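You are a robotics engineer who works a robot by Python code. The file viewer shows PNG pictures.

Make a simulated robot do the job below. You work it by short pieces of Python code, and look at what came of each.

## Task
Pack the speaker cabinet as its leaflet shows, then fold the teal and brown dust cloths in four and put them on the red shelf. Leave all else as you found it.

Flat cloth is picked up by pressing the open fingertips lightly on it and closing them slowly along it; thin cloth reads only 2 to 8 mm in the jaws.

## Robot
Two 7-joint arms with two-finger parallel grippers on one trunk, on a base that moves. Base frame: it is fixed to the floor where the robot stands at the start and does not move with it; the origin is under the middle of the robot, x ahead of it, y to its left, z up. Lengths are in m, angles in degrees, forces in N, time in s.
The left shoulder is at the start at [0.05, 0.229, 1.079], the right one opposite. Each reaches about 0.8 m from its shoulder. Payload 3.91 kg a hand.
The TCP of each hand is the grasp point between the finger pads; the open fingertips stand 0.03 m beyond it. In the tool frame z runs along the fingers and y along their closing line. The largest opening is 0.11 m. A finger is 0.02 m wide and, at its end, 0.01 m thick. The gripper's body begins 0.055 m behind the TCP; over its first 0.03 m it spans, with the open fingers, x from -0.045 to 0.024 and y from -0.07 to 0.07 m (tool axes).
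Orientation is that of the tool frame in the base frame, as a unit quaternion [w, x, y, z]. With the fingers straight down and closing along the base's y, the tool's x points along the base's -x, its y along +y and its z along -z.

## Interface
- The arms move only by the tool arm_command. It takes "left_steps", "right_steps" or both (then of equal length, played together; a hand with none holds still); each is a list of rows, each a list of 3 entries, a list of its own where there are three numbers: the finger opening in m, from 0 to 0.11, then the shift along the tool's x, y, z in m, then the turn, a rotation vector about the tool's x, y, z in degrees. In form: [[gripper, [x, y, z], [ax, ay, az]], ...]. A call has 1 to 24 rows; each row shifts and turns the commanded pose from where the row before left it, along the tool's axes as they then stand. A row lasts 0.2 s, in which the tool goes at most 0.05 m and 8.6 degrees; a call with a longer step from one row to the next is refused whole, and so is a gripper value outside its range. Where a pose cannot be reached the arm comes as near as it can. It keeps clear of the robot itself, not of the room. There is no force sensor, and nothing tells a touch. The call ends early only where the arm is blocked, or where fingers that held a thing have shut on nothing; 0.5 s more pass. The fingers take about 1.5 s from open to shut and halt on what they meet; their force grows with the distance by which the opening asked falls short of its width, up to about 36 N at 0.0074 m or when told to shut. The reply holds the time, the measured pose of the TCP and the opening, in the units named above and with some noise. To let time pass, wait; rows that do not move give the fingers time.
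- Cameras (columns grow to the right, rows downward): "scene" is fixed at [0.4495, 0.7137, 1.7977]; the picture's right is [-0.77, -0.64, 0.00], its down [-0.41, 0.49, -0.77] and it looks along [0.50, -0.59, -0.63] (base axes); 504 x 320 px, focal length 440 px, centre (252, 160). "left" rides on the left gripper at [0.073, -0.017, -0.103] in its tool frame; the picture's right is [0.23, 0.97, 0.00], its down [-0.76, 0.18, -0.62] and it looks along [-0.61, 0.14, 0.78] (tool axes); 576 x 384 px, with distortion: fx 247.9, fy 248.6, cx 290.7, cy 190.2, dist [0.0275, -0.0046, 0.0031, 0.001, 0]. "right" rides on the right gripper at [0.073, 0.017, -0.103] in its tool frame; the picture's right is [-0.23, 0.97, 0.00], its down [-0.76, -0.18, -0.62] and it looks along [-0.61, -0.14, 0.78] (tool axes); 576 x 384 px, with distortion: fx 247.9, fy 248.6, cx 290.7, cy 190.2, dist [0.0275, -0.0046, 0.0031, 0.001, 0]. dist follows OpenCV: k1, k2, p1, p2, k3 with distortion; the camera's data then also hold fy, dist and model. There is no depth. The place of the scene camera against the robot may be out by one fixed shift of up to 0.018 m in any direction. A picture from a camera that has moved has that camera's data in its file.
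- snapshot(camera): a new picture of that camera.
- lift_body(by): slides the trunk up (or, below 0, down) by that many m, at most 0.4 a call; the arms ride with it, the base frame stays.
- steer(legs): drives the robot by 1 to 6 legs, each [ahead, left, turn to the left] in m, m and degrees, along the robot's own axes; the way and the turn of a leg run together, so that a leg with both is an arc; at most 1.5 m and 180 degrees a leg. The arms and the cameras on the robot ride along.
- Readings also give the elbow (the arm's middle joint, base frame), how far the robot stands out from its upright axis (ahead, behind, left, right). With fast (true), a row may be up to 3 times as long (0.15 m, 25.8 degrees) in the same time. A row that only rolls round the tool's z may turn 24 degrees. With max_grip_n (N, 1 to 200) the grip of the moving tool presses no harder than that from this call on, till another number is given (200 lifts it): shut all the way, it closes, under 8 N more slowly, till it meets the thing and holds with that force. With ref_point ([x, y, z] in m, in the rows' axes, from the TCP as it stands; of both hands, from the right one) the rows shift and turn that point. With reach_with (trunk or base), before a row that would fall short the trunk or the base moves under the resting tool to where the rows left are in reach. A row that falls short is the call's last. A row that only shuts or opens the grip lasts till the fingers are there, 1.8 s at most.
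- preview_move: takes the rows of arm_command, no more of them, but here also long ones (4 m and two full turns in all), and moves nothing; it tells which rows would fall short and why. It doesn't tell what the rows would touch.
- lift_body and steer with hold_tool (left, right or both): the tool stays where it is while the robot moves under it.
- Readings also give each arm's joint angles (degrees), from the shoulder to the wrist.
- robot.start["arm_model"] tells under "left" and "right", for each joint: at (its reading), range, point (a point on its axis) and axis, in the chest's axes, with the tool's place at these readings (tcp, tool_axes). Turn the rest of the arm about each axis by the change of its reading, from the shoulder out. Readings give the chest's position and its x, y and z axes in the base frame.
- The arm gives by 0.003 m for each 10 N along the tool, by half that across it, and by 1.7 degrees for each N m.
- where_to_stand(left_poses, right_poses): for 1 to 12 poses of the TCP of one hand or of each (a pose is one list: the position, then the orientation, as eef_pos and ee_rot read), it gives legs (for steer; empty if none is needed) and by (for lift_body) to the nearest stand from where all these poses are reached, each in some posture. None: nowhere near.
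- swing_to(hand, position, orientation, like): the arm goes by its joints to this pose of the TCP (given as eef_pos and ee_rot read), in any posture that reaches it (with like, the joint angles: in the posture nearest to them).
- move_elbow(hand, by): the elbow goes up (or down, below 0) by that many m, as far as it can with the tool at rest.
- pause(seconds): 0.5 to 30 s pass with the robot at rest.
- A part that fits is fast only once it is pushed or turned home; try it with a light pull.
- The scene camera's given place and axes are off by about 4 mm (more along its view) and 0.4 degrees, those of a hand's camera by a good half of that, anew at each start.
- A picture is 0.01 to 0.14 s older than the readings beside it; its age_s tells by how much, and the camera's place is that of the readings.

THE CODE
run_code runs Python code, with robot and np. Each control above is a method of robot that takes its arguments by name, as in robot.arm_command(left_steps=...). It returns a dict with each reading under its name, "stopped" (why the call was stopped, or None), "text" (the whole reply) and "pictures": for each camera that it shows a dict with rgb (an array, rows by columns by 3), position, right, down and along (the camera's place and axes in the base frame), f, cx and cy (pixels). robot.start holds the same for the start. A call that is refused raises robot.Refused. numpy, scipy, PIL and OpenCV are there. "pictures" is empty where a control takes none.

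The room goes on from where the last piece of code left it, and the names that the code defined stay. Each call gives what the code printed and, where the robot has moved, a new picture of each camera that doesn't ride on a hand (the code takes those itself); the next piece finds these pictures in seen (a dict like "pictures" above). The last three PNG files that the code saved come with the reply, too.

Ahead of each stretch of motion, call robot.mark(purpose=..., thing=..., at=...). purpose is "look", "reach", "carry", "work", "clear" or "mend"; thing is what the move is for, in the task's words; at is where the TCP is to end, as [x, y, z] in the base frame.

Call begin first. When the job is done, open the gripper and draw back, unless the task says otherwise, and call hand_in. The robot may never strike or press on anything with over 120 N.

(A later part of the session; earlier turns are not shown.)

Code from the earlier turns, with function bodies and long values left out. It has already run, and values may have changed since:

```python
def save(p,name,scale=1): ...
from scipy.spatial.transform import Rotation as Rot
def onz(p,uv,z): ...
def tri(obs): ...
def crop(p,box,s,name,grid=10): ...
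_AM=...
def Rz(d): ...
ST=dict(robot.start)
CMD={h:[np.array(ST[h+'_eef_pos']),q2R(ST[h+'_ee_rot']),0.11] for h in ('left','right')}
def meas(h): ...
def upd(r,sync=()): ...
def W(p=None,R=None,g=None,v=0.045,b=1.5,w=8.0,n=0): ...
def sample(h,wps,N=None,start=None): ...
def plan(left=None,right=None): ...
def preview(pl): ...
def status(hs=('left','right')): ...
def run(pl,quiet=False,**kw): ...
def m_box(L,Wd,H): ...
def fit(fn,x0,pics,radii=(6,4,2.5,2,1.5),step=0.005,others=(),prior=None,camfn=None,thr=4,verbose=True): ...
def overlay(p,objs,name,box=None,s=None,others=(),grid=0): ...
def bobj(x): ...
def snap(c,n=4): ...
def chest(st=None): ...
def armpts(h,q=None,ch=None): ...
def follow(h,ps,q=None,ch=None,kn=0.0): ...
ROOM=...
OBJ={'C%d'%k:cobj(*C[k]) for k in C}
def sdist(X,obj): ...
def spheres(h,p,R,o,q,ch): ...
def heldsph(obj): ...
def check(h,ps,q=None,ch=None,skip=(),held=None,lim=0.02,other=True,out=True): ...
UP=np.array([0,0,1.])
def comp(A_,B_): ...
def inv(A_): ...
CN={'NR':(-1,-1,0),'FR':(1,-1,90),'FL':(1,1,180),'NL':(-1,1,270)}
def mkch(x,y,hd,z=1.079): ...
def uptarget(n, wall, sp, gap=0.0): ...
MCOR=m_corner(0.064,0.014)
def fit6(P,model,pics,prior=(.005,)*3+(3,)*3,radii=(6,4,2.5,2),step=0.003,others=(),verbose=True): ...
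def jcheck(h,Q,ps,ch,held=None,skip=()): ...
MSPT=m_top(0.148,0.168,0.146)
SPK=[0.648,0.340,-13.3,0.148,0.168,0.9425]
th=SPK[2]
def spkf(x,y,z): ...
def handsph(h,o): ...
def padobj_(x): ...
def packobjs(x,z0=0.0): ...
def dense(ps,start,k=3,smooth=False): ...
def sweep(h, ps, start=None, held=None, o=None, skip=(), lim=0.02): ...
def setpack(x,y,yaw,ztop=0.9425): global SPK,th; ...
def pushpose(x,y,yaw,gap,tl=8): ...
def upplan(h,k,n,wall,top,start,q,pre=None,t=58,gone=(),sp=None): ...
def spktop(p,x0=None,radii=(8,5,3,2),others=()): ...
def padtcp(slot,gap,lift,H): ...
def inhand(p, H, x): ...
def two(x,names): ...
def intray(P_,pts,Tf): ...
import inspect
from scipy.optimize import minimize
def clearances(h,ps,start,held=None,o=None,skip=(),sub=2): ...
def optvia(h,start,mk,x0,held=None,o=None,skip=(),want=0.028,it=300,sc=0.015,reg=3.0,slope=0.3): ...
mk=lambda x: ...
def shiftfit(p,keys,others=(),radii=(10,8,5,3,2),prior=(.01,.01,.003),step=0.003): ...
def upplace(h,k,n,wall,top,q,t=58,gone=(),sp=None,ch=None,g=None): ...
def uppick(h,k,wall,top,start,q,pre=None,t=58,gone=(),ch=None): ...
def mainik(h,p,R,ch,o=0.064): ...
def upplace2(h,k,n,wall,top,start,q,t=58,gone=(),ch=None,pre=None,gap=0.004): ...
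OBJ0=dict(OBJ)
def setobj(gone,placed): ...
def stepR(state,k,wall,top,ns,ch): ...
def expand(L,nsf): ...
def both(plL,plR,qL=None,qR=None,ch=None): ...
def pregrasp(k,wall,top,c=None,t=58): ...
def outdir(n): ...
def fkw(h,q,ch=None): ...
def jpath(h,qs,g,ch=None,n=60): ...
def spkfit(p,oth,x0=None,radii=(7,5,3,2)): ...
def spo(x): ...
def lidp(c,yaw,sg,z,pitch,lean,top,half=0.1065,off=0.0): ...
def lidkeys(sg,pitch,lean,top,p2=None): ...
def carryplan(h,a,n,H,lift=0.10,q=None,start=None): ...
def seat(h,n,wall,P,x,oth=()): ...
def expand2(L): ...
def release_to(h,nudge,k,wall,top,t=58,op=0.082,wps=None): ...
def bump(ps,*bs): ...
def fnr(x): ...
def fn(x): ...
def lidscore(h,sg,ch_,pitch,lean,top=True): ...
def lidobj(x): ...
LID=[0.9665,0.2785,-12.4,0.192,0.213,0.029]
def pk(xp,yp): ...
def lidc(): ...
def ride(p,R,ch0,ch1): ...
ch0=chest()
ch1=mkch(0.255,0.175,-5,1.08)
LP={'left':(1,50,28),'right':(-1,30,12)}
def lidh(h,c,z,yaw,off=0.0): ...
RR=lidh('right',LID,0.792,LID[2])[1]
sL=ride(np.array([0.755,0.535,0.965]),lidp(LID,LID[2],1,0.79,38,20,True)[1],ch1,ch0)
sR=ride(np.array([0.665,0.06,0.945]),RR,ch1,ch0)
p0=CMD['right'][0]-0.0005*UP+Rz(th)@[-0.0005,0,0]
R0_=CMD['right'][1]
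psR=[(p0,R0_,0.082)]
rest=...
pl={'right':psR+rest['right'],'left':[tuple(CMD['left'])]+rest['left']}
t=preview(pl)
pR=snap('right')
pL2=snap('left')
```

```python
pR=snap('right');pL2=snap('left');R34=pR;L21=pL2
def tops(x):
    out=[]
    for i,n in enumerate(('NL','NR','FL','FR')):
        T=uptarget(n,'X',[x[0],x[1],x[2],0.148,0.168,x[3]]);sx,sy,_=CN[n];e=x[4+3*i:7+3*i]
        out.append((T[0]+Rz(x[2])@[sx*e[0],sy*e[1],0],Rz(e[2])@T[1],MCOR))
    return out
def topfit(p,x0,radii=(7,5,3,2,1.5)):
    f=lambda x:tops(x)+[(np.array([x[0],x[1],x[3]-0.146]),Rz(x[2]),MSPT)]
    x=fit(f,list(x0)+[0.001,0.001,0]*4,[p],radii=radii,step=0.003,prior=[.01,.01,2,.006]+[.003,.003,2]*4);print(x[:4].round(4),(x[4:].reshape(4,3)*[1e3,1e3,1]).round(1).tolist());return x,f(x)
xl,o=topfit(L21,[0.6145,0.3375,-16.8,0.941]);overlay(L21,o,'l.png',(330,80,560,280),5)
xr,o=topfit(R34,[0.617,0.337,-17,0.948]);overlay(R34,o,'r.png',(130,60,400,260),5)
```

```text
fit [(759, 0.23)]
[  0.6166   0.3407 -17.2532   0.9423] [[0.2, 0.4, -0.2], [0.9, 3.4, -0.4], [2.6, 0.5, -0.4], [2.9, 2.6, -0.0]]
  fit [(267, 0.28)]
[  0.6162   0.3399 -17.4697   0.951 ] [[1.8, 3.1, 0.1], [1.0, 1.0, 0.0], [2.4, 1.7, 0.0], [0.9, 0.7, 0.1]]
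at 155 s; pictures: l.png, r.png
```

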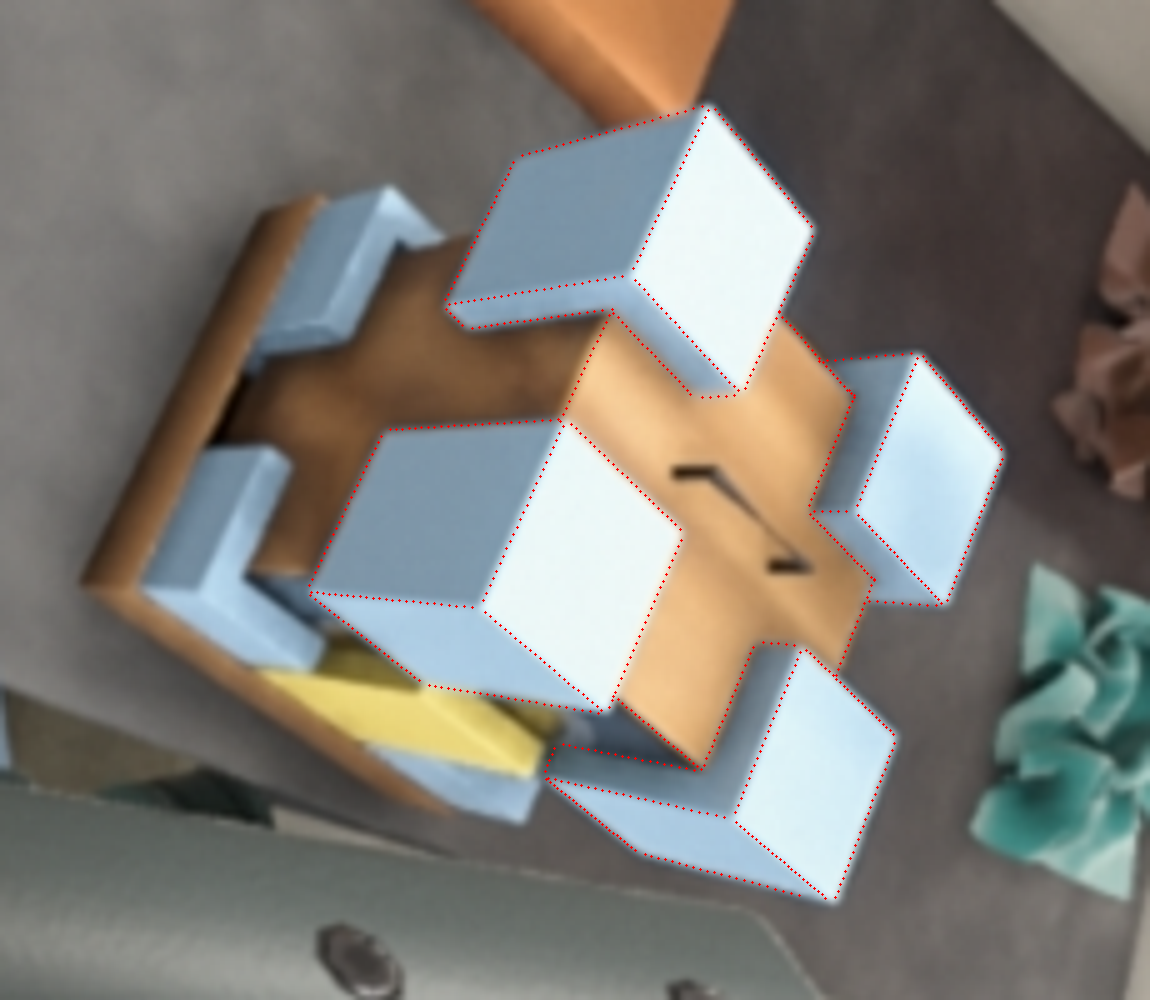

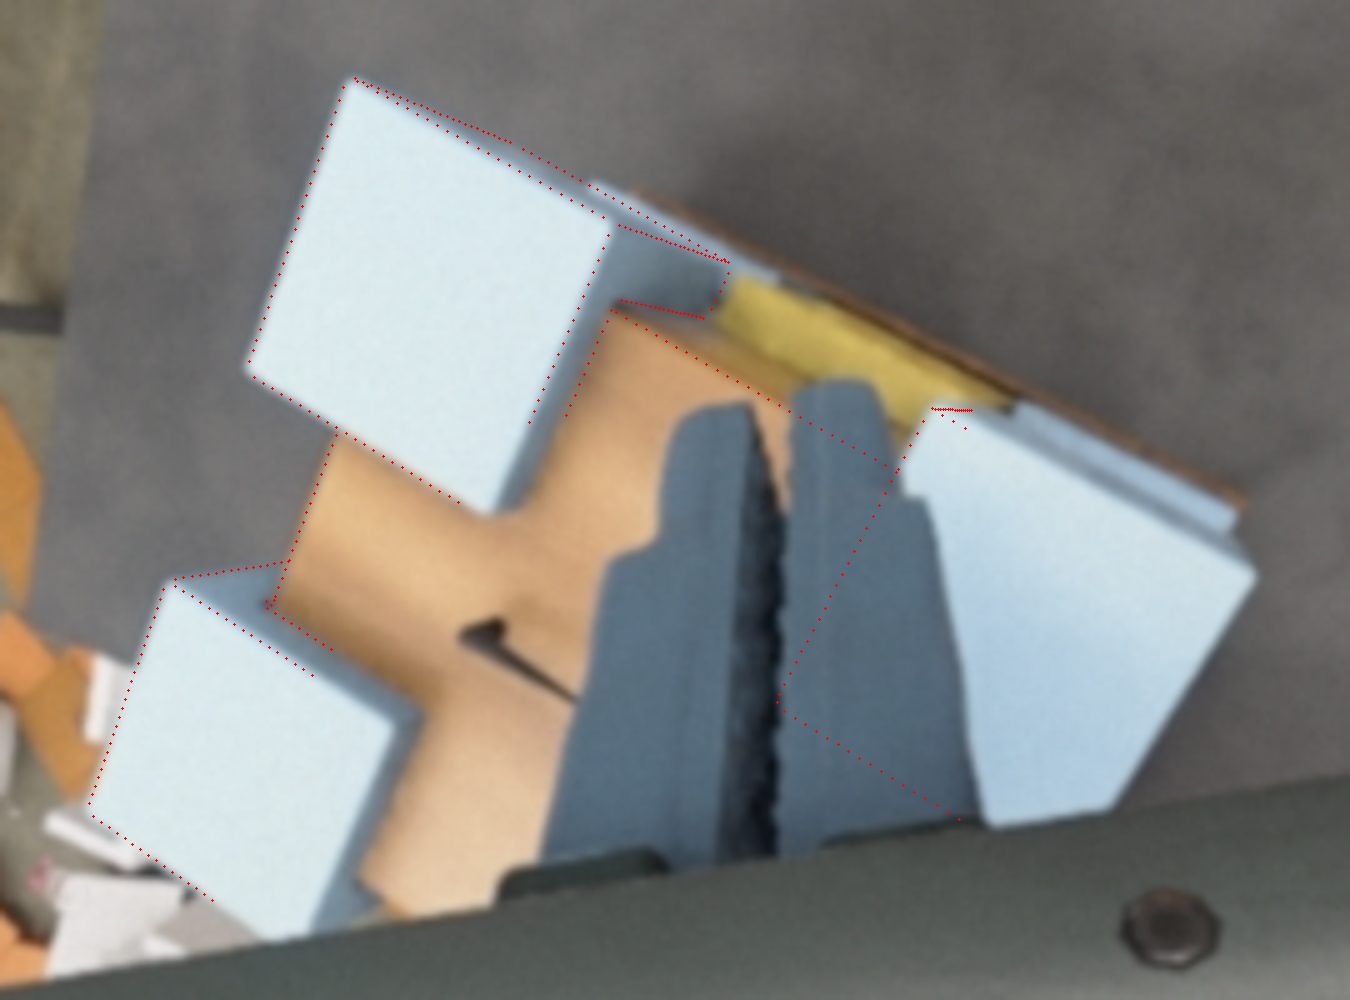

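```python
setpack(0.6160,0.3385,-17.2,0.9445);OBJ0.update({k:OBJ[k] for k in('spk','handle','tray','NL','NR','FL','FR')});setobj((),('NL','NR','FL','FR'))
robot.mark(purpose='reach',thing='orange lid',at=lidh('right',LID,0.792,LID[2])[0].tolist())
r=robot.steer(legs=[[0,0,-28.4]]);print(r['stopped']);upd(r,('left','right'));CMD['left'][2]=0.0;CMD['right'][2]=0.0;status()
ch=chest();dz=1.08-ch[0][2]
for h in('left','right'):
    X,rr,N=spheres(h,CMD[h][0],CMD[h][1],0.0,ST[h+'_joint angles'],ch);print(h,{k:round(min((sdist(X+f*dz*UP,ob)-rr).min() for f in np.linspace(0,1,6)),3) for k,ob in {**ROOM,**OBJ}.items() if min((sdist(X+f*dz*UP,ob)-rr).min() for f in np.linspace(0,1,6))<0.08})
```

```text
None
  left p [0.759  0.5297 1.0924] err mm [0. 0. 0.] deg [0. 0. 0.] open 0.0 q [125.8, 89.4, -121.4, 104.7, -70.4, 55.7, -4.4] elb [0.3789, 0.7041, 1.211]
  right p [0.6639 0.0557 1.0707] err mm [0. 0. 0.] deg [0. 0. 0.] open 0.0 q [113.7, 36.1, -109.2, 129.2, -111.3, 67.8, 103.7] elb [0.5081, -0.2481, 1.3071]
  t 157.2 base [0.2553, 0.1765, -5.5] chest [0.2552, 0.1752, 1.2077] out [0.49, 0.3, 0.59, 0.46]
left {}
right {}
at 157 s; pictures: scene
```

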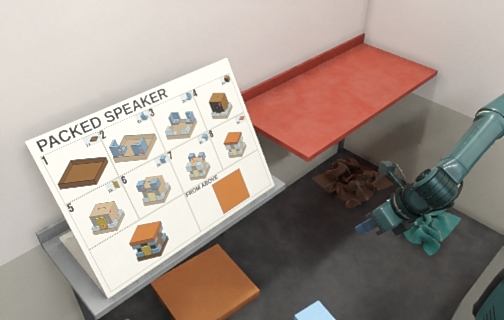

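```python
r=robot.lift_body(by=round(dz-0.01,3));print(r['stopped']);upd(r,('left','right'));CMD['left'][2]=0.0;CMD['right'][2]=0.0;status()
pR=snap('right');pL=snap('left');LF={}
for h,p_,z0 in(('left',pL,0.774),('right',pR,0.78)):
    x=fit(lambda x:[lidobj(x)],LID+[z0],[p_],radii=(8,6,4,3,2),step=0.004,prior=[.01,.01,2,.0015,.0015,.002,.004]);print(h,x.round(4));LF[h]=x
    overlay(p_,[lidobj(x)]+[OBJ['t'+n] for n in CN],h[0]+'.png',(0,0,576,280),2)
```

```text
None
  left p [0.7591 0.5291 0.9548] err mm [0. 0. 0.] deg [0. 0. 0.] open 0.0 q [126.4, 89.5, -122.0, 104.7, -70.4, 55.6, -4.4] elb [0.3791, 0.7039, 1.073]
  right p [0.6641 0.0554 0.9333] err mm [0. 0. 0.] deg [0. 0. 0.] open 0.0 q [113.7, 36.1, -109.2, 129.2, -111.4, 67.8, 103.7] elb [0.5081, -0.248, 1.1691]
  t 159.4 base [0.2553, 0.1765, -5.6] chest [0.2553, 0.1749, 1.07] out [0.49, 0.3, 0.59, 0.46]
  fit [(162, 0.26)]
left [  0.9661   0.2776 -12.848    0.192    0.2126   0.0283   0.772 ]
  fit [(158, 0.21)]
right [  0.9642   0.2774 -13.1908   0.192    0.2142   0.0279   0.7858]
at 159 s; pictures: scene, l.png, r.png
```

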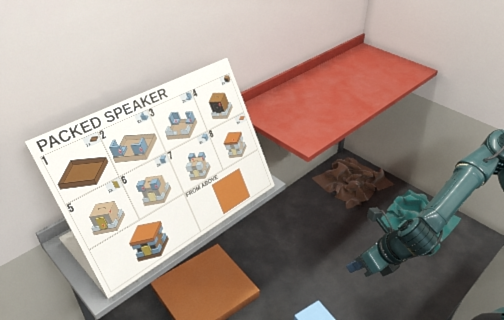

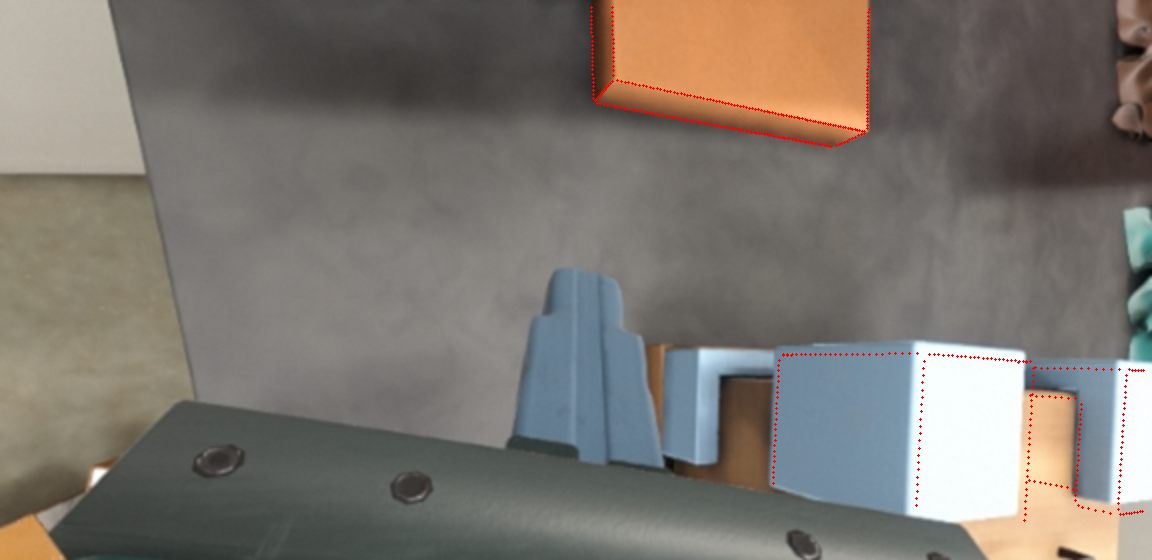

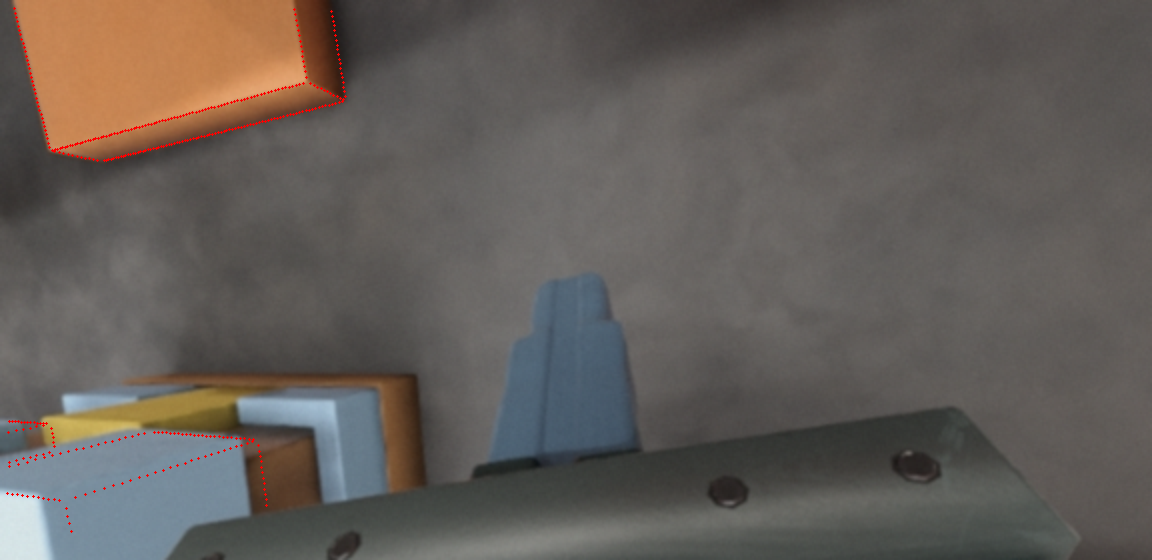

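```python
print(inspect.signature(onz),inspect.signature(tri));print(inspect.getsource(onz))
crop(pR,(230,120,340,240),8,'r.png');
def ray_(p,uv):
    X=onz(p,uv,0.0);d=np.array(X).reshape(-1)[:3]-p['position'];return d/np.linalg.norm(d)
M=meas('right')
def toolpt(p,M,uv,xp=0.01):
    d=M[1].T@ray_(p,uv);o=M[1].T@(p['position']-M[0]);return o+d*(xp-o[0])/d[0]
for uv in ((270,141),(301,137.5),(267,167),(305.5,160),(256.5,171),(311,161),(246,230),(318,224)): print(uv,toolpt(pR,M,uv).round(4))
```

```text
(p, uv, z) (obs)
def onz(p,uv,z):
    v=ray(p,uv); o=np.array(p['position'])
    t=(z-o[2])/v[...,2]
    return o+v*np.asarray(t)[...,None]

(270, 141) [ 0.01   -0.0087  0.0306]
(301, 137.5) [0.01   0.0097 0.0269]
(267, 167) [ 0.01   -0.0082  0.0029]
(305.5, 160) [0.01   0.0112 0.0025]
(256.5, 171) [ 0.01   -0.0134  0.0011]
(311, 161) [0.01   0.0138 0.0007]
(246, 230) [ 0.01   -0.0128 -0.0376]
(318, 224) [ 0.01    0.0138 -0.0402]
at 159 s; pictures: r.png
```

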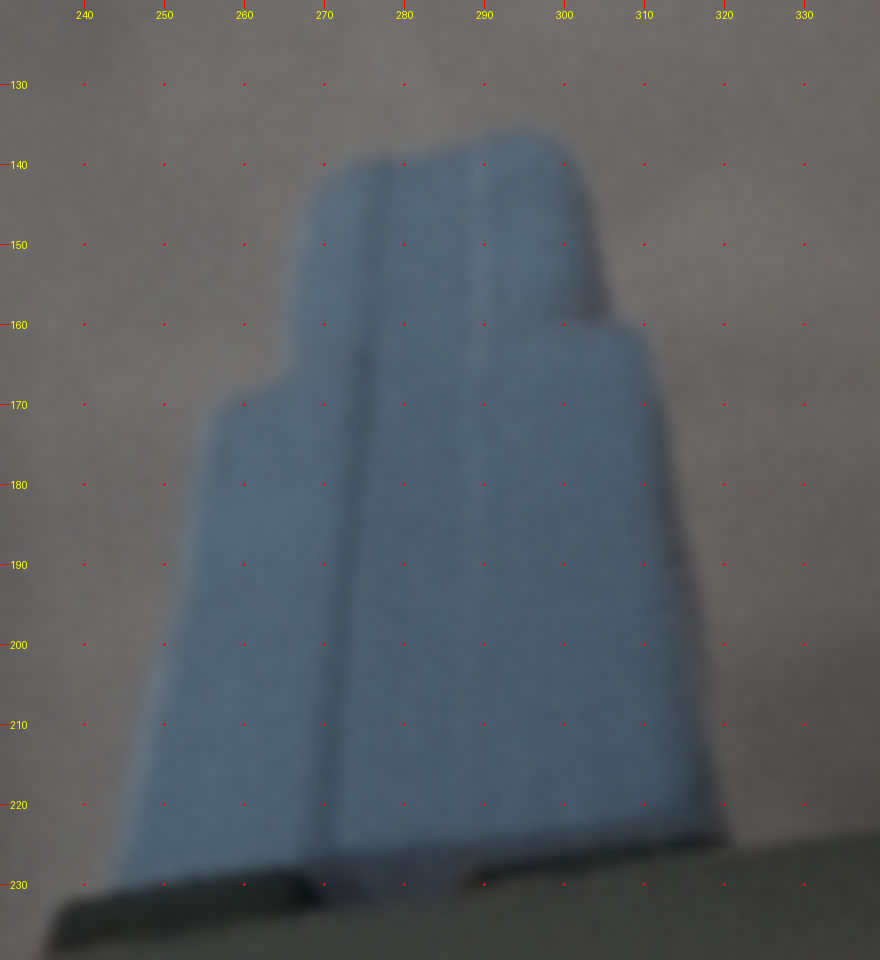

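```python
LID=[0.9655,0.2775,-12.8,0.192,0.2133,0.0285];OBJ0['lid']=bobj(LID);setobj((),('NL','NR','FL','FR'))
preL=lidh('left',LID,0.774+0.028,LID[2],0.018);preR=lidh('right',LID,0.782+0.028,LID[2],0.018)
wl=[W(preL[0]+np.array([-0.08,0.035,0.06]),preL[1],b=3),W(preL[0],v=0.035)];wr=[W(preR[0]+np.array([-0.07,-0.02,0.045]),preR[1],b=3),W(preR[0],v=0.035)]
pl=plan(left=wl,right=wr);print(preview(pl))
for h in pl: sweep(h,pl[h],lim=0.035);Q,E,res=check(h,pl[h],lim=0.04,other=False);print(armpts(h,Q[-1],chest())[2][3].round(3))
both(pl['left'],pl['right'])
```

```text
every row is in reach
  sweep left 8 {('lid', 'finger'): (0.0196, 8.0), ('table', 'finger'): (0.0161, 8.0)}
  left n 8 ikerr 0.0001 margin [ 47.  63.  21.  41. 100.  69. 116.] qend [  81.   40. -105.   43.  -21.   38.  -56.] {('grey', 'cam'): (0.0573, 2), ('table', 'finger'): (0.0161, 7), ('lid', 'finger'): (0.0196, 7), ('table', 'body'): (0.0267, 7), ('lid', 'body'): (0.0378, 7)}
[0.589 0.559 1.024]
  sweep right 8 {('lid', 'finger'): (0.0195, 8.0), ('table', 'finger'): (0.0276, 8.0)}
  right n 8 ikerr 0.0001 margin [59. 21. 37. 23. 52. 50. 71.] qend [  90.   -2. -108.   48. -100.   51.   63.] {('grey', 'wrist'): (0.0538, 6), ('lid', 'finger'): (0.0195, 7), ('table', 'finger'): (0.0276, 7)}
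[ 0.593 -0.06   1.062]
  arms apart 0.196 7
at 159 s; pictures: scene
```

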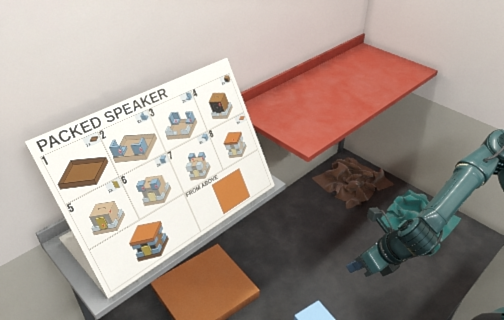

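```python
robot.mark(purpose='reach',thing='orange lid',at=lidh('right',LID,0.795,LID[2])[0].tolist())
run(pl)
pR=snap('right');pL=snap('left');LF={}
for h,p_,z0 in(('left',pL,0.774),('right',pR,0.781)):
    x=fit(lambda x:[lidobj(x)],LID+[z0],[p_],radii=(12,8,6,4,3,2),step=0.003,prior=[.01,.01,2,.001,.001,.001,.004]);print(h,x.round(4));LF[h]=x
    overlay(p_,[lidobj(x)],h[0]+'.png',(0,0,576,280),2)
check('left',[tuple(CMD['left'])],lim=0.06,other=False)
```

```text
left p [0.9781 0.4265 0.8186] err mm [-0.3  0.8 -0.4] deg [ 0.   0.1 -0.2] open 0.0 q [78.4, 40.6, -99.2, 42.9, -27.1, 39.5, -53.6] elb [0.587, 0.5599, 1.0161]
  right p [0.9194 0.144  0.8346] err mm [-0.7  0.3 -0.8] deg [ 0.1  0.2 -0.1] open 0.0 q [89.2, -1.6, -106.6, 48.2, -100.9, 51.6, 62.4] elb [0.593, -0.06, 1.0591]
  t 161.6 base [0.2553, 0.1765, -5.6] chest [0.2554, 0.175, 1.0691] out [0.73, 0.3, 0.49, 0.3]
  fit [(257, 0.25)]
left [  0.9661   0.2765 -12.5358   0.1925   0.2125   0.0291   0.7701]
  fit [(159, 0.22)]
right [  0.9672   0.2761 -13.4985   0.192    0.2135   0.0272   0.7825]
  left n 1 ikerr 0.0000 margin [ 92.  64.  48.  41. 137.  76. 119.] qend [ 78.  41. -99.  43. -27.  39. -53.] {('table', 'body'): (0.0267, 0), ('table', 'finger'): (0.0161, 0), ('table', 'flange'): (0.0586, 0), ('lid', 'body'): (0.0378, 0), ('lid', 'finger'): (0.0196, 0), ('tNL', 'elbow'): (0.0599, 0), ('tNL', 'upper'): (0.0412, 0)}
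at 162 s; pictures: scene, l.png, r.png
```

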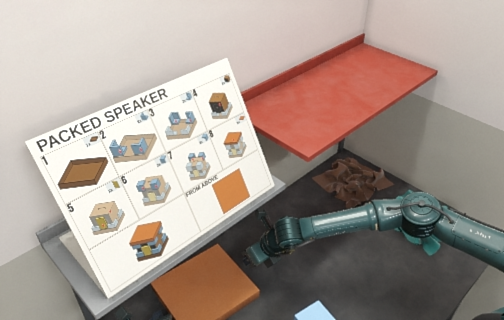

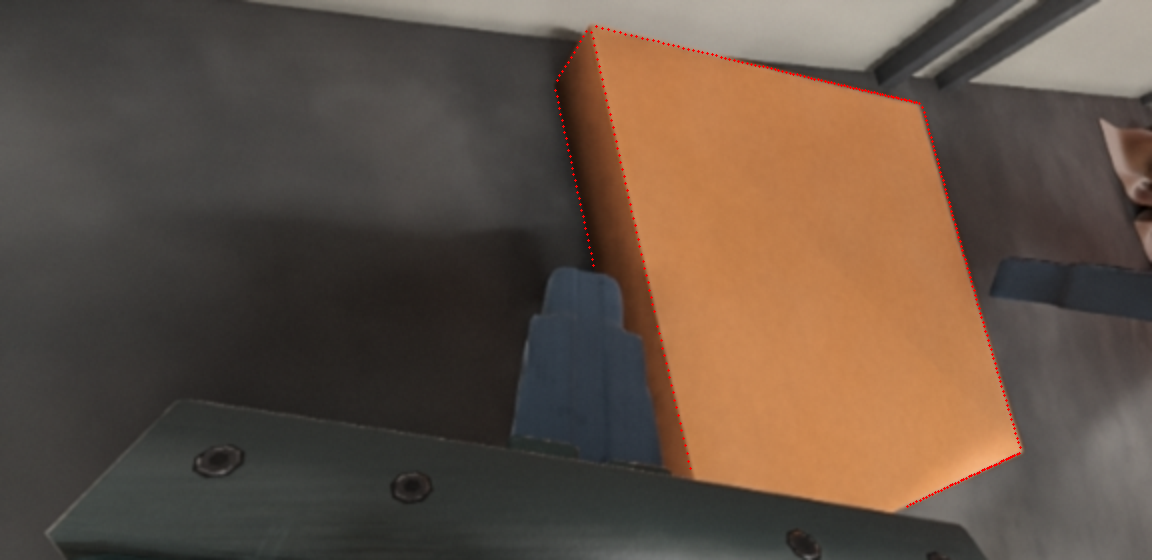

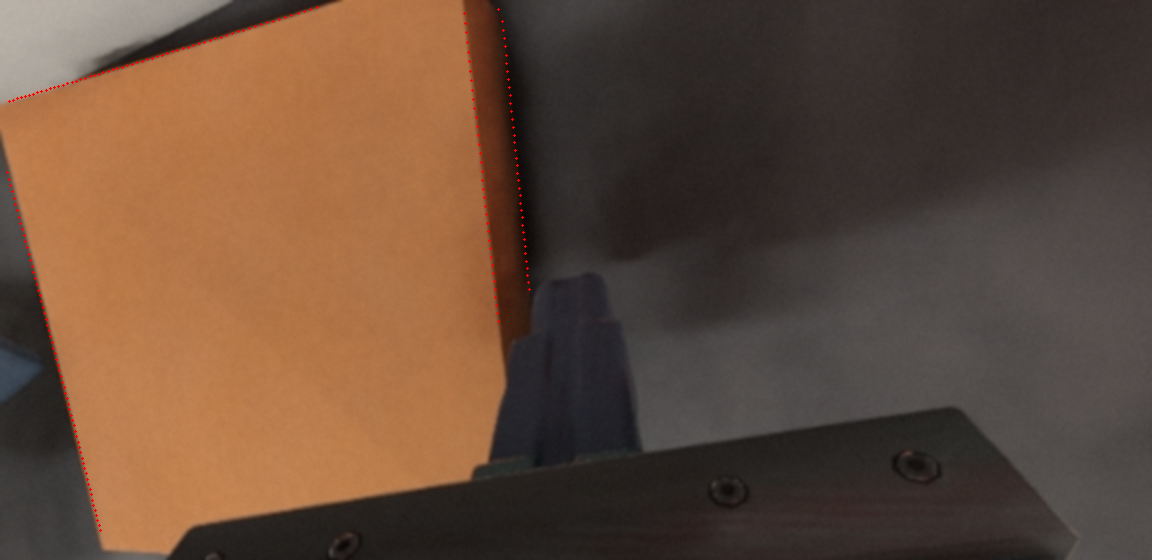

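```python
def lidg(h,off):
    x=LF[h];sg,p_,l_=LP[h];return lidp(x,x[2],sg,x[6]+x[5]-0.0125,p_,l_,True,half=x[4]/2,off=off)
pl={h:[lidg(h,o)+(0.0,) for o in (0.006,0.001,-0.002,-0.0038)] for h in('left','right')}
for h in pl: pl[h][0]=(pl[h][0][0]+0.003*UP,)+pl[h][0][1:]
print(preview(pl));check('left',pl['left'],lim=0.04,other=False)
run(pl,max_grip_n=200)
ey=Rz(-13)@[0,1,0]
for h in pl: print(h,((meas(h)[0]-CMD[h][0])@ey*1e3).round(1))
pR=snap('right');pL=snap('left')
for h,p_ in(('left',pL),('right',pR)):
    x=fit(lambda x:[lidobj(x)],list(LF[h]),[p_],radii=(6,4,3,2),step=0.003,prior=[.01,.01,2,.0005,.0005,.001,.004]);print(h,x.round(4));LF[h+'2']=x
    overlay(p_,[lidobj(x)],h[0]+'.png',(0,0,576,280),2)
```

```text
every row is in reach
  left n 4 ikerr 0.0000 margin [ 93.  63.  47.  43. 136.  79. 119.] qend [  77.   40. -100.   47.  -28.   34.  -52.] {('table', 'body'): (0.0114, 3), ('table', 'finger'): (0.0008, 1), ('lid', 'body'): (0.0143, 3), ('lid', 'finger'): (-0.0033, 3), ('tNL', 'upper'): (0.0369, 1)}
  left p [0.9743 0.4071 0.8029] err mm [ 0.8  3.8 -0.8] deg [0.2 0.  0.4] open 0.0 q [77.3, 40.3, -99.8, 46.5, -27.8, 34.4, -52.0] elb [0.5859, 0.5591, 1.0109]
  right p [0.9251 0.1608 0.8224] err mm [-0.1 -3.1 -0.2] deg [-0.2  0.3 -0.1] open 0.0 q [86.8, -6.8, -106.4, 40.3, -100.5, 51.3, 60.6] elb [0.592, -0.032, 1.0469]
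  t 162.7 base [0.2553, 0.1765, -5.6] chest [0.2554, 0.175, 1.0691] out [0.72, 0.3, 0.48, 0.3]
left 3.8
right -3.0
  fit [(212, 0.23)]
left [  0.9661   0.2761 -12.2971   0.1926   0.2125   0.0291   0.7701]
  fit [(132, 0.17)]
right [  0.9675   0.276  -13.2522   0.192    0.2135   0.0269   0.7819]
at 163 s; pictures: scene, l.png, r.png
```

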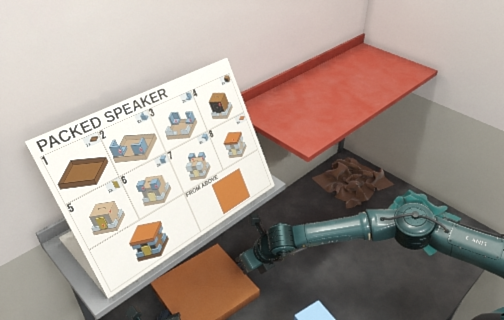

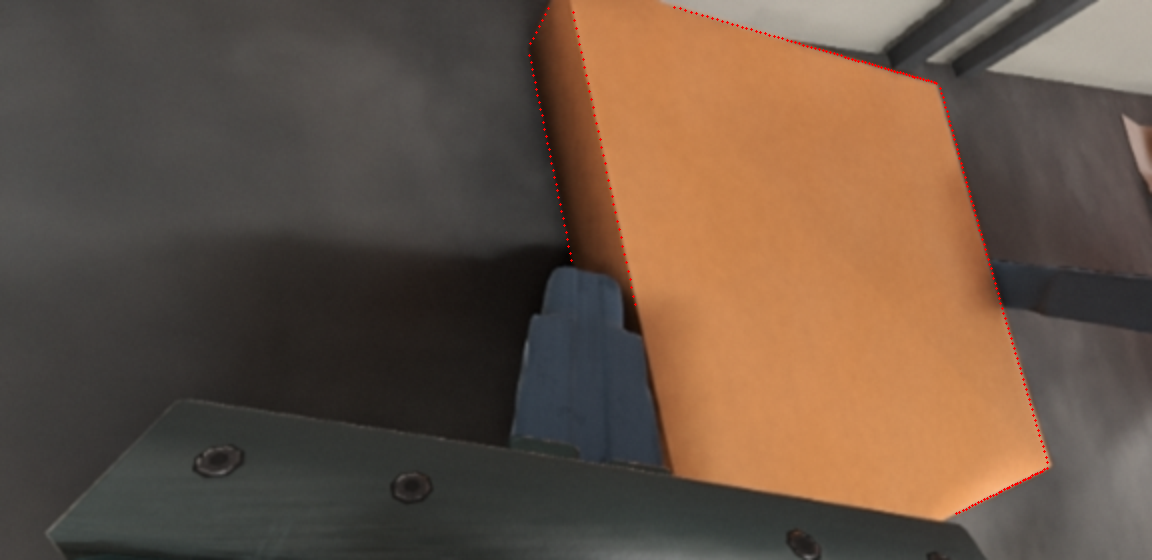

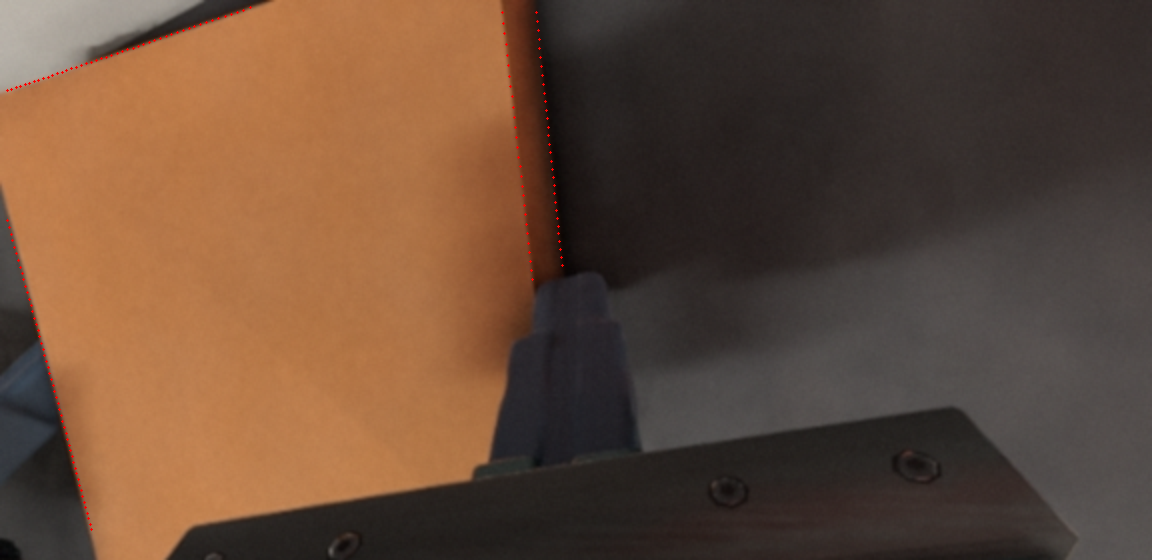

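```python
L0=(np.array([0.9668,0.2761,0.776]),Rz(-12.8));LH={h:comp(inv(L0),CMD[h][:2]) for h in('left','right')};MLID=m_box(0.1925,0.213,0.0285)
# lid poses: bottom centre; dzh evens out the two arms' height readings on the way
def lidrows(K,v=0.026,dz0=0.0,dz1=0.003,start=None):
    ps=sample('left',[W(np.r_[c,z],Rz(y),v=vv or v,b=bb) for c,z,y,vv,bb in K],start=start+(0.0,));N=len(ps);out={'left':[],'right':[]}
    for i,(p_,R_,_) in enumerate(ps):
        dzz=dz0+(dz1-dz0)*(i+1)/N
        for h,sg in(('left',1),('right',-1)): a=comp((p_,R_),LH[h]);out[h].append((a[0]+sg*dzz*UP,a[1],0.0))
    return ps,out
K1=[(L0[0][:2]+[-0.003,0],0.786,-12.8,0.012,1),(pk(0.30,0.025),0.815,-12.5,None,3),(pk(0.235,-0.008),0.875,-13,None,3),(pk(0.214,-0.02),0.945,-14.5,None,2),(pk(0.208,-0.02),0.982,-15,None,1)]
K2=[(pk(0.16,-0.014),0.986,-16,None,2),(pk(0.03,0),0.982,th,None,2),(pk(0,0),0.972,th,0.015,1)]
lp1,pl1=lidrows(K1,start=L0,dz1=0.002);lp2,pl2=lidrows(K2,start=lp1[-1][:2],dz0=0.002,dz1=0.003)
def lidclear(lp):
    out={}
    for p_,R_,_ in lp:
        X=heldsph((p_,R_,MLID))
        for k,ob in {**ROOM,**OBJ}.items():
            if k in('lid','table'): continue
            d=min(sdist(X,ob).min(),sdist(heldsph(ob),(p_,R_,MLID)).min() if k in OBJ else 9)
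            if d<0.04: out.setdefault(k,[]).append(round(float(d),3))
    return {k:min(v) for k,v in out.items()}
print(len(lp1),len(lp2),lidclear(lp1),lidclear(lp2))
for h in pl1:
    Q,E,res=check(h,pl1[h]+pl2[h],skip=('lid','table'),lim=0.03,other=False);print('   j6min',np.abs(Q[:,5]).min().round(),'max dq',np.abs(np.diff(Q,axis=0)).max(0).round())
print(preview({h:pl1[h]+pl2[h] for h in pl1}))
```

```text
12 10 {'bwall': 0.023, 'tFL': 0.022, 'tFR': 0.027, 'spk': 0.04} {'tFL': 0.013, 'tFR': 0.013, 'handle': 0.012, 'spk': 0.027, 'tNL': 0.013, 'tNR': 0.013}
  left n 22 ikerr 0.0000 margin [ 30.  32.  16.  12.  95.  50. 122.] qend [ 139.  115. -117.  132.  -69.   65.   -3.] {('tFL', 'body'): (0.0061, 7), ('grey', 'cam'): (0.0359, 9), ('spk', 'body'): (0.0279, 7), ('leaf', 'cam'): (0.0474, 10), ('tNL', 'finger'): (0.0279, 21)}
   j6min 18.0 max dq [ 7.  6.  5. 10.  4.  5.  5.]
  right n 22 ikerr 0.0001 margin [45. 18. 39. 26. 57. 32. 43.] qend [125.  -0. -90. 118. -90.  83. 129.] {('grey', 'cam'): (0.0354, 7), ('red', 'cam'): (0.0333, 11)}
   j6min 52.0 max dq [ 3.  4.  2. 10.  3.  2.  7.]
every row is in reach
at 163 s; pictures: scene
```

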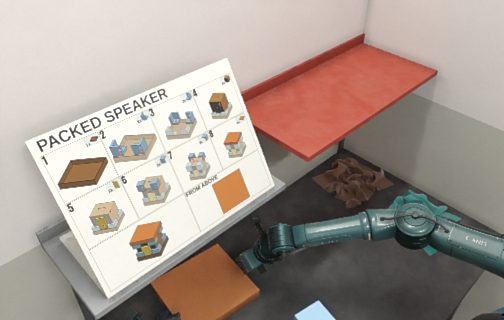

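```python
def mkK(x): return [(L0[0][:2]+[-0.003,0],0.786,-12.8,0.012,1),(pk(x[0],x[1]),x[2],-12.5,None,3),(pk(x[3],x[4]),x[5],-12.5+x[9]*100,None,3),(pk(x[6],x[7]),x[8],-13+x[9]*100,None,2),(pk(0.21,x[10]),0.988,-14+x[9]*100,None,1)]
SH={h:handsph(h,0.0)[0] for h in('left','right')};XL=heldsph((np.zeros(3),np.eye(3),MLID));XC=np.vstack([heldsph(OBJ[k]) for k in('tFL','tFR')])
def lidcost(x,verbose=False):
    ps=sample('left',[W(np.r_[c,z],Rz(y),v=0.026,b=bb) for c,z,y,vv,bb in mkK(x)],N=26,start=L0+(0.0,));d={}
    for h in SH:
        X=np.concatenate([SH[h][:,:3]@comp(p_[:2],LH[h])[1].T+comp(p_[:2],LH[h])[0] for p_ in ps]);r=np.tile(SH[h][:,3],len(ps))
        for k in('grey','leaf','red'): d[h[0]+k]=(sdist(X,ROOM[k])-r).min()-0.006
        for k in('tFL','tFR','FL','FR'): d[h[0]+k]=(sdist(X,OBJ[k])-r).min()
    d['lid']=min(sdist(XC,(p_[0],p_[1],MLID)).min() for p_ in ps)
    if verbose: print({k:round(float(v),3) for k,v in d.items() if v<0.04})
    return -min(min(d.values()),0.026)*10+3*np.sum((x-x00)**2)
x00=np.array([0.30,0.035,0.82,0.24,0.018,0.875,0.217,0.005,0.94,0.0,-0.005]);lidcost(x00,True)
r=minimize(lidcost,x00,method='Nelder-Mead',options=dict(maxfev=400,initial_simplex=np.vstack([x00,x00+0.008*np.eye(len(x00))])));print(r.x.round(3));lidcost(r.x,True);xK=r.x
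```

```text
{'lgrey': 0.028, 'lleaf': 0.039, 'ltFL': 0.019, 'rgrey': 0.019, 'rleaf': 0.036, 'rred': 0.023, 'lid': 0.023}
[ 0.305  0.046  0.82   0.223  0.031  0.861  0.219  0.021  0.947 -0.
  0.002]
{'lgrey': 0.025, 'lleaf': 0.036, 'ltFL': 0.025, 'rgrey': 0.025, 'rleaf': 0.035, 'rred': 0.025, 'lid': 0.025}
at 163 s; pictures: none, as the robot has not moved
```

```python
K1=mkK(xK);lp1,pl1=lidrows(K1,v=0.024,start=L0,dz1=0.002)
for h in pl1: Q,E,res=check(h,pl1[h],skip=('lid','table'),lim=0.028,other=False);print('   j6min',np.abs(Q[:,5]).min().round())
t=preview(pl1);print(len(lp1),t)
if 'every row is in reach' in t:
    robot.mark(purpose='carry',thing='orange lid',at=comp((np.r_[SPK[:2],0.934],Rz(th)),LH['right'])[0].tolist())
    run(pl1)
    for h in pl1: print(h,((meas(h)[0]-CMD[h][0])@ey*1e3).round(1))
    LP6={}
    for h in('left','right'):
        p_=snap(h);x=LF[h+'2'];Hh=comp(inv(LG[h]) if 'LG' in globals() else inv((pL if h=='left' else pR)['tool']),(np.array([x[0],x[1],x[6]]),Rz(x[2])));Mh=m_box(*x[3:6])
        P=fit6(comp(p_['tool'],Hh),Mh,[p_],radii=(8,6,4,2.5,2));overlay(p_,[P+(Mh,)],h[0]+'.png',(0,0,576,280),2);LP6[h]=(Hh,Mh,P);print(h,P[0].round(4),Rot.from_matrix(P[1]).as_euler('ZYX',degrees=True).round(1))
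```

```text
left n 13 ikerr 0.0000 margin [ 44.  66.  23.  43. 108.  80. 122.] qend [ 126.   69. -124.  101.  -56.   35.   -6.] {('grey', 'cam'): (0.0309, 10), ('tFL', 'body'): (0.0254, 8), ('leaf', 'cam'): (0.0417, 11)}
   j6min 23.0
  right n 13 ikerr 0.0000 margin [55. 18. 40. 42. 57. 41. 81.] qend [115.  11. -98.  90. -95.  74.  87.] {('grey', 'cam'): (0.0319, 9), ('leaf', 'cam'): (0.0423, 10), ('red', 'cam'): (0.0316, 12)}
   j6min 52.0
13 every row is in reach
  left p [0.8278 0.4082 1.0164] err mm [ 1.1  2.8 -1.3] deg [0.5 0.  0.6] open 0.0 q [126.6, 69.4, -124.9, 101.0, -57.4, 35.3, -4.5] elb [0.461, 0.671, 1.1341]
  right p [0.7732 0.1649 1.0316] err mm [ 0.  -2.1 -1. ] deg [-0.4 -0.  -0.2] open 0.0 q [115.7, 11.1, -98.6, 89.9, -94.3, 73.5, 87.3] elb [0.556, -0.125, 1.2001]
  t 165.8 base [0.2553, 0.1765, -5.6] chest [0.2555, 0.1751, 1.0689] out [0.58, 0.3, 0.58, 0.32]
left 3.0
right -2.1
  fit [(212, 0.1)]
   d [ 1.2  0.4 -1.7] [ 1.1 -0.1  0.1]
left [0.8188 0.2778 0.9811] [-13.2   0.3   1.4]
  fit [(116, 0.11)]
   d [-0.6  1.   2.7] [1.9 0.1 0.9]
right [0.8177 0.2797 0.9931] [-13.6   0.3   1.7]
at 166 s; pictures: scene, l.png, r.png
```

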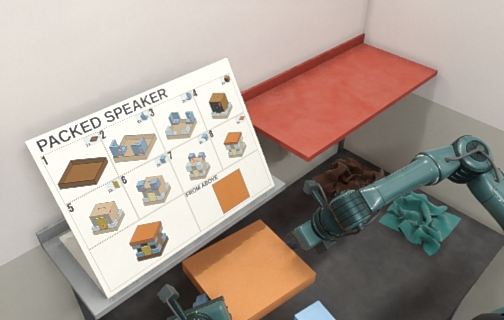

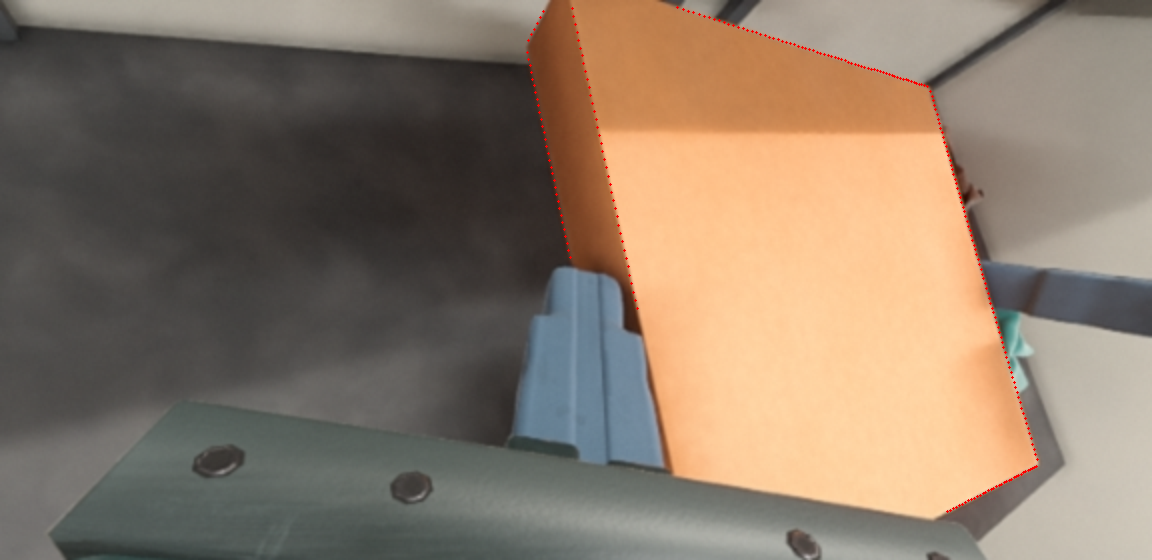

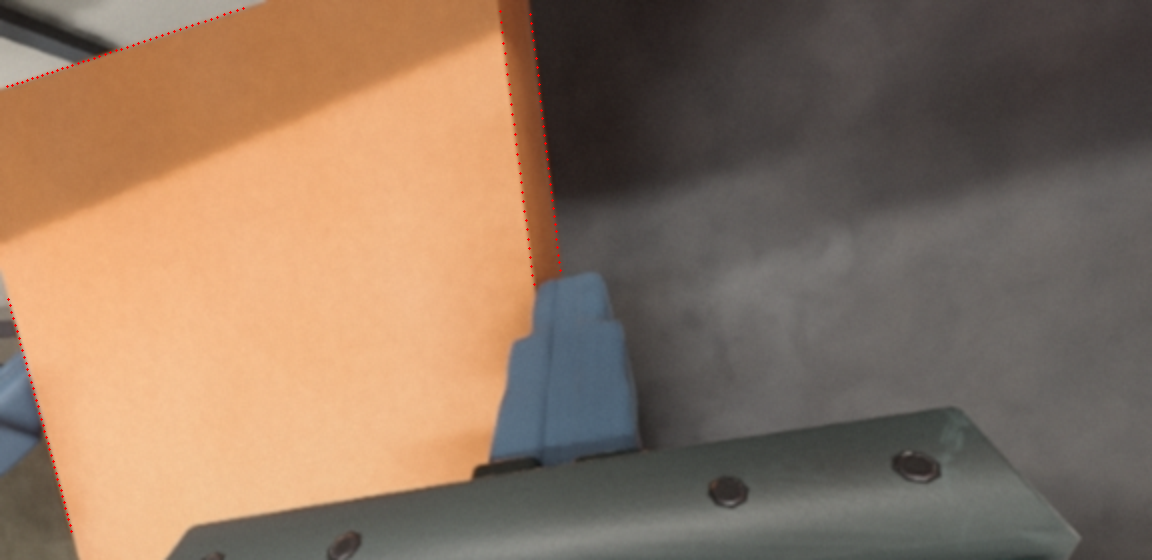

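```python
for h,sg in(('left',1),('right',-1)): LH[h]=(LH[h][0]-np.array([0,sg*0.0005,0]),LH[h][1])
K2=[(pk(0.16,0.002),0.989,-15,None,2),(pk(0.03,0),0.984,-17.5,None,2),(pk(0,0),0.972,-17.5,0.015,1)]
lp2,pl2=lidrows(K2,v=0.024,start=lp1[-1][:2],dz0=0.001,dz1=0.0)
for h in pl2: Q,E,res=check(h,pl2[h],skip=('lid','table'),lim=0.028,other=False)
t=preview(pl2);print(len(lp2),t,lidclear(lp2))
def lidlook(x0=None):
    out={}
    for h in('left','right'):
        p_=snap(h);Hh,Mh,_=LP6[h];P=fit6(comp(p_['tool'],Hh),Mh,[p_],radii=(6,4,2.5,2),verbose=False);LP6[h]=(comp(inv(p_['tool']),P),Mh,P)
        print(h,'lid',P[0].round(4),Rot.from_matrix(P[1]).as_euler('ZYX',degrees=True).round(1),'give',((meas(h)[0]-CMD[h][0])@ey*1e3).round(1));out[h]=p_
    return out
if 'every row is in reach' in t:
    run(pl2);PP=lidlook()
    for h in PP: overlay(PP[h],[LP6[h][2]+(LP6[h][1],)]+[OBJ['t'+n] for n in CN]+[OBJ['spk']],h[0]+'.png',(60,0,516,260),3)
```

```text
left n 10 ikerr 0.0000 margin [ 32.  32.  21.  12.  95.  50. 168.] qend [ 138.  115. -117.  132.  -69.   65.   -4.] {('tNL', 'finger'): (0.0256, 9)}
  right n 10 ikerr 0.0000 margin [44. 23. 49. 27. 70. 32. 43.] qend [126.  -0. -90. 117. -89.  83. 129.] {}
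10 every row is in reach {'tFL': 0.013, 'tFR': 0.013, 'handle': 0.012, 'tNL': 0.013, 'tNR': 0.013, 'spk': 0.027}
  left p [0.6348 0.4664 0.9998] err mm [1.8 2.1 0.1] deg [ 0.5 -0.1  0.5] open 0.0 q [131.3, 113.5, -112.0, 131.7, -67.9, 61.9, -4.7] elb [0.281, 0.6962, 0.9931]
  right p [0.5649 0.2285 1.0176] err mm [-0.6 -2.  -1. ] deg [-0.4  0.3 -0.3] open 0.0 q [127.1, -0.1, -91.0, 117.4, -87.8, 82.0, 128.5] elb [0.531, -0.062, 1.256]
  t 168.3 base [0.2554, 0.1765, -5.6] chest [0.2556, 0.1749, 1.0691] out [0.38, 0.3, 0.58, 0.3]
left lid [0.6177 0.3366 0.9668] [-16.6  -0.3   0.3] give 2.5
right lid [0.6165 0.3401 0.9765] [-16.6   0.1   0.7] give -2.1
at 168 s; pictures: scene, l.png, r.png
```

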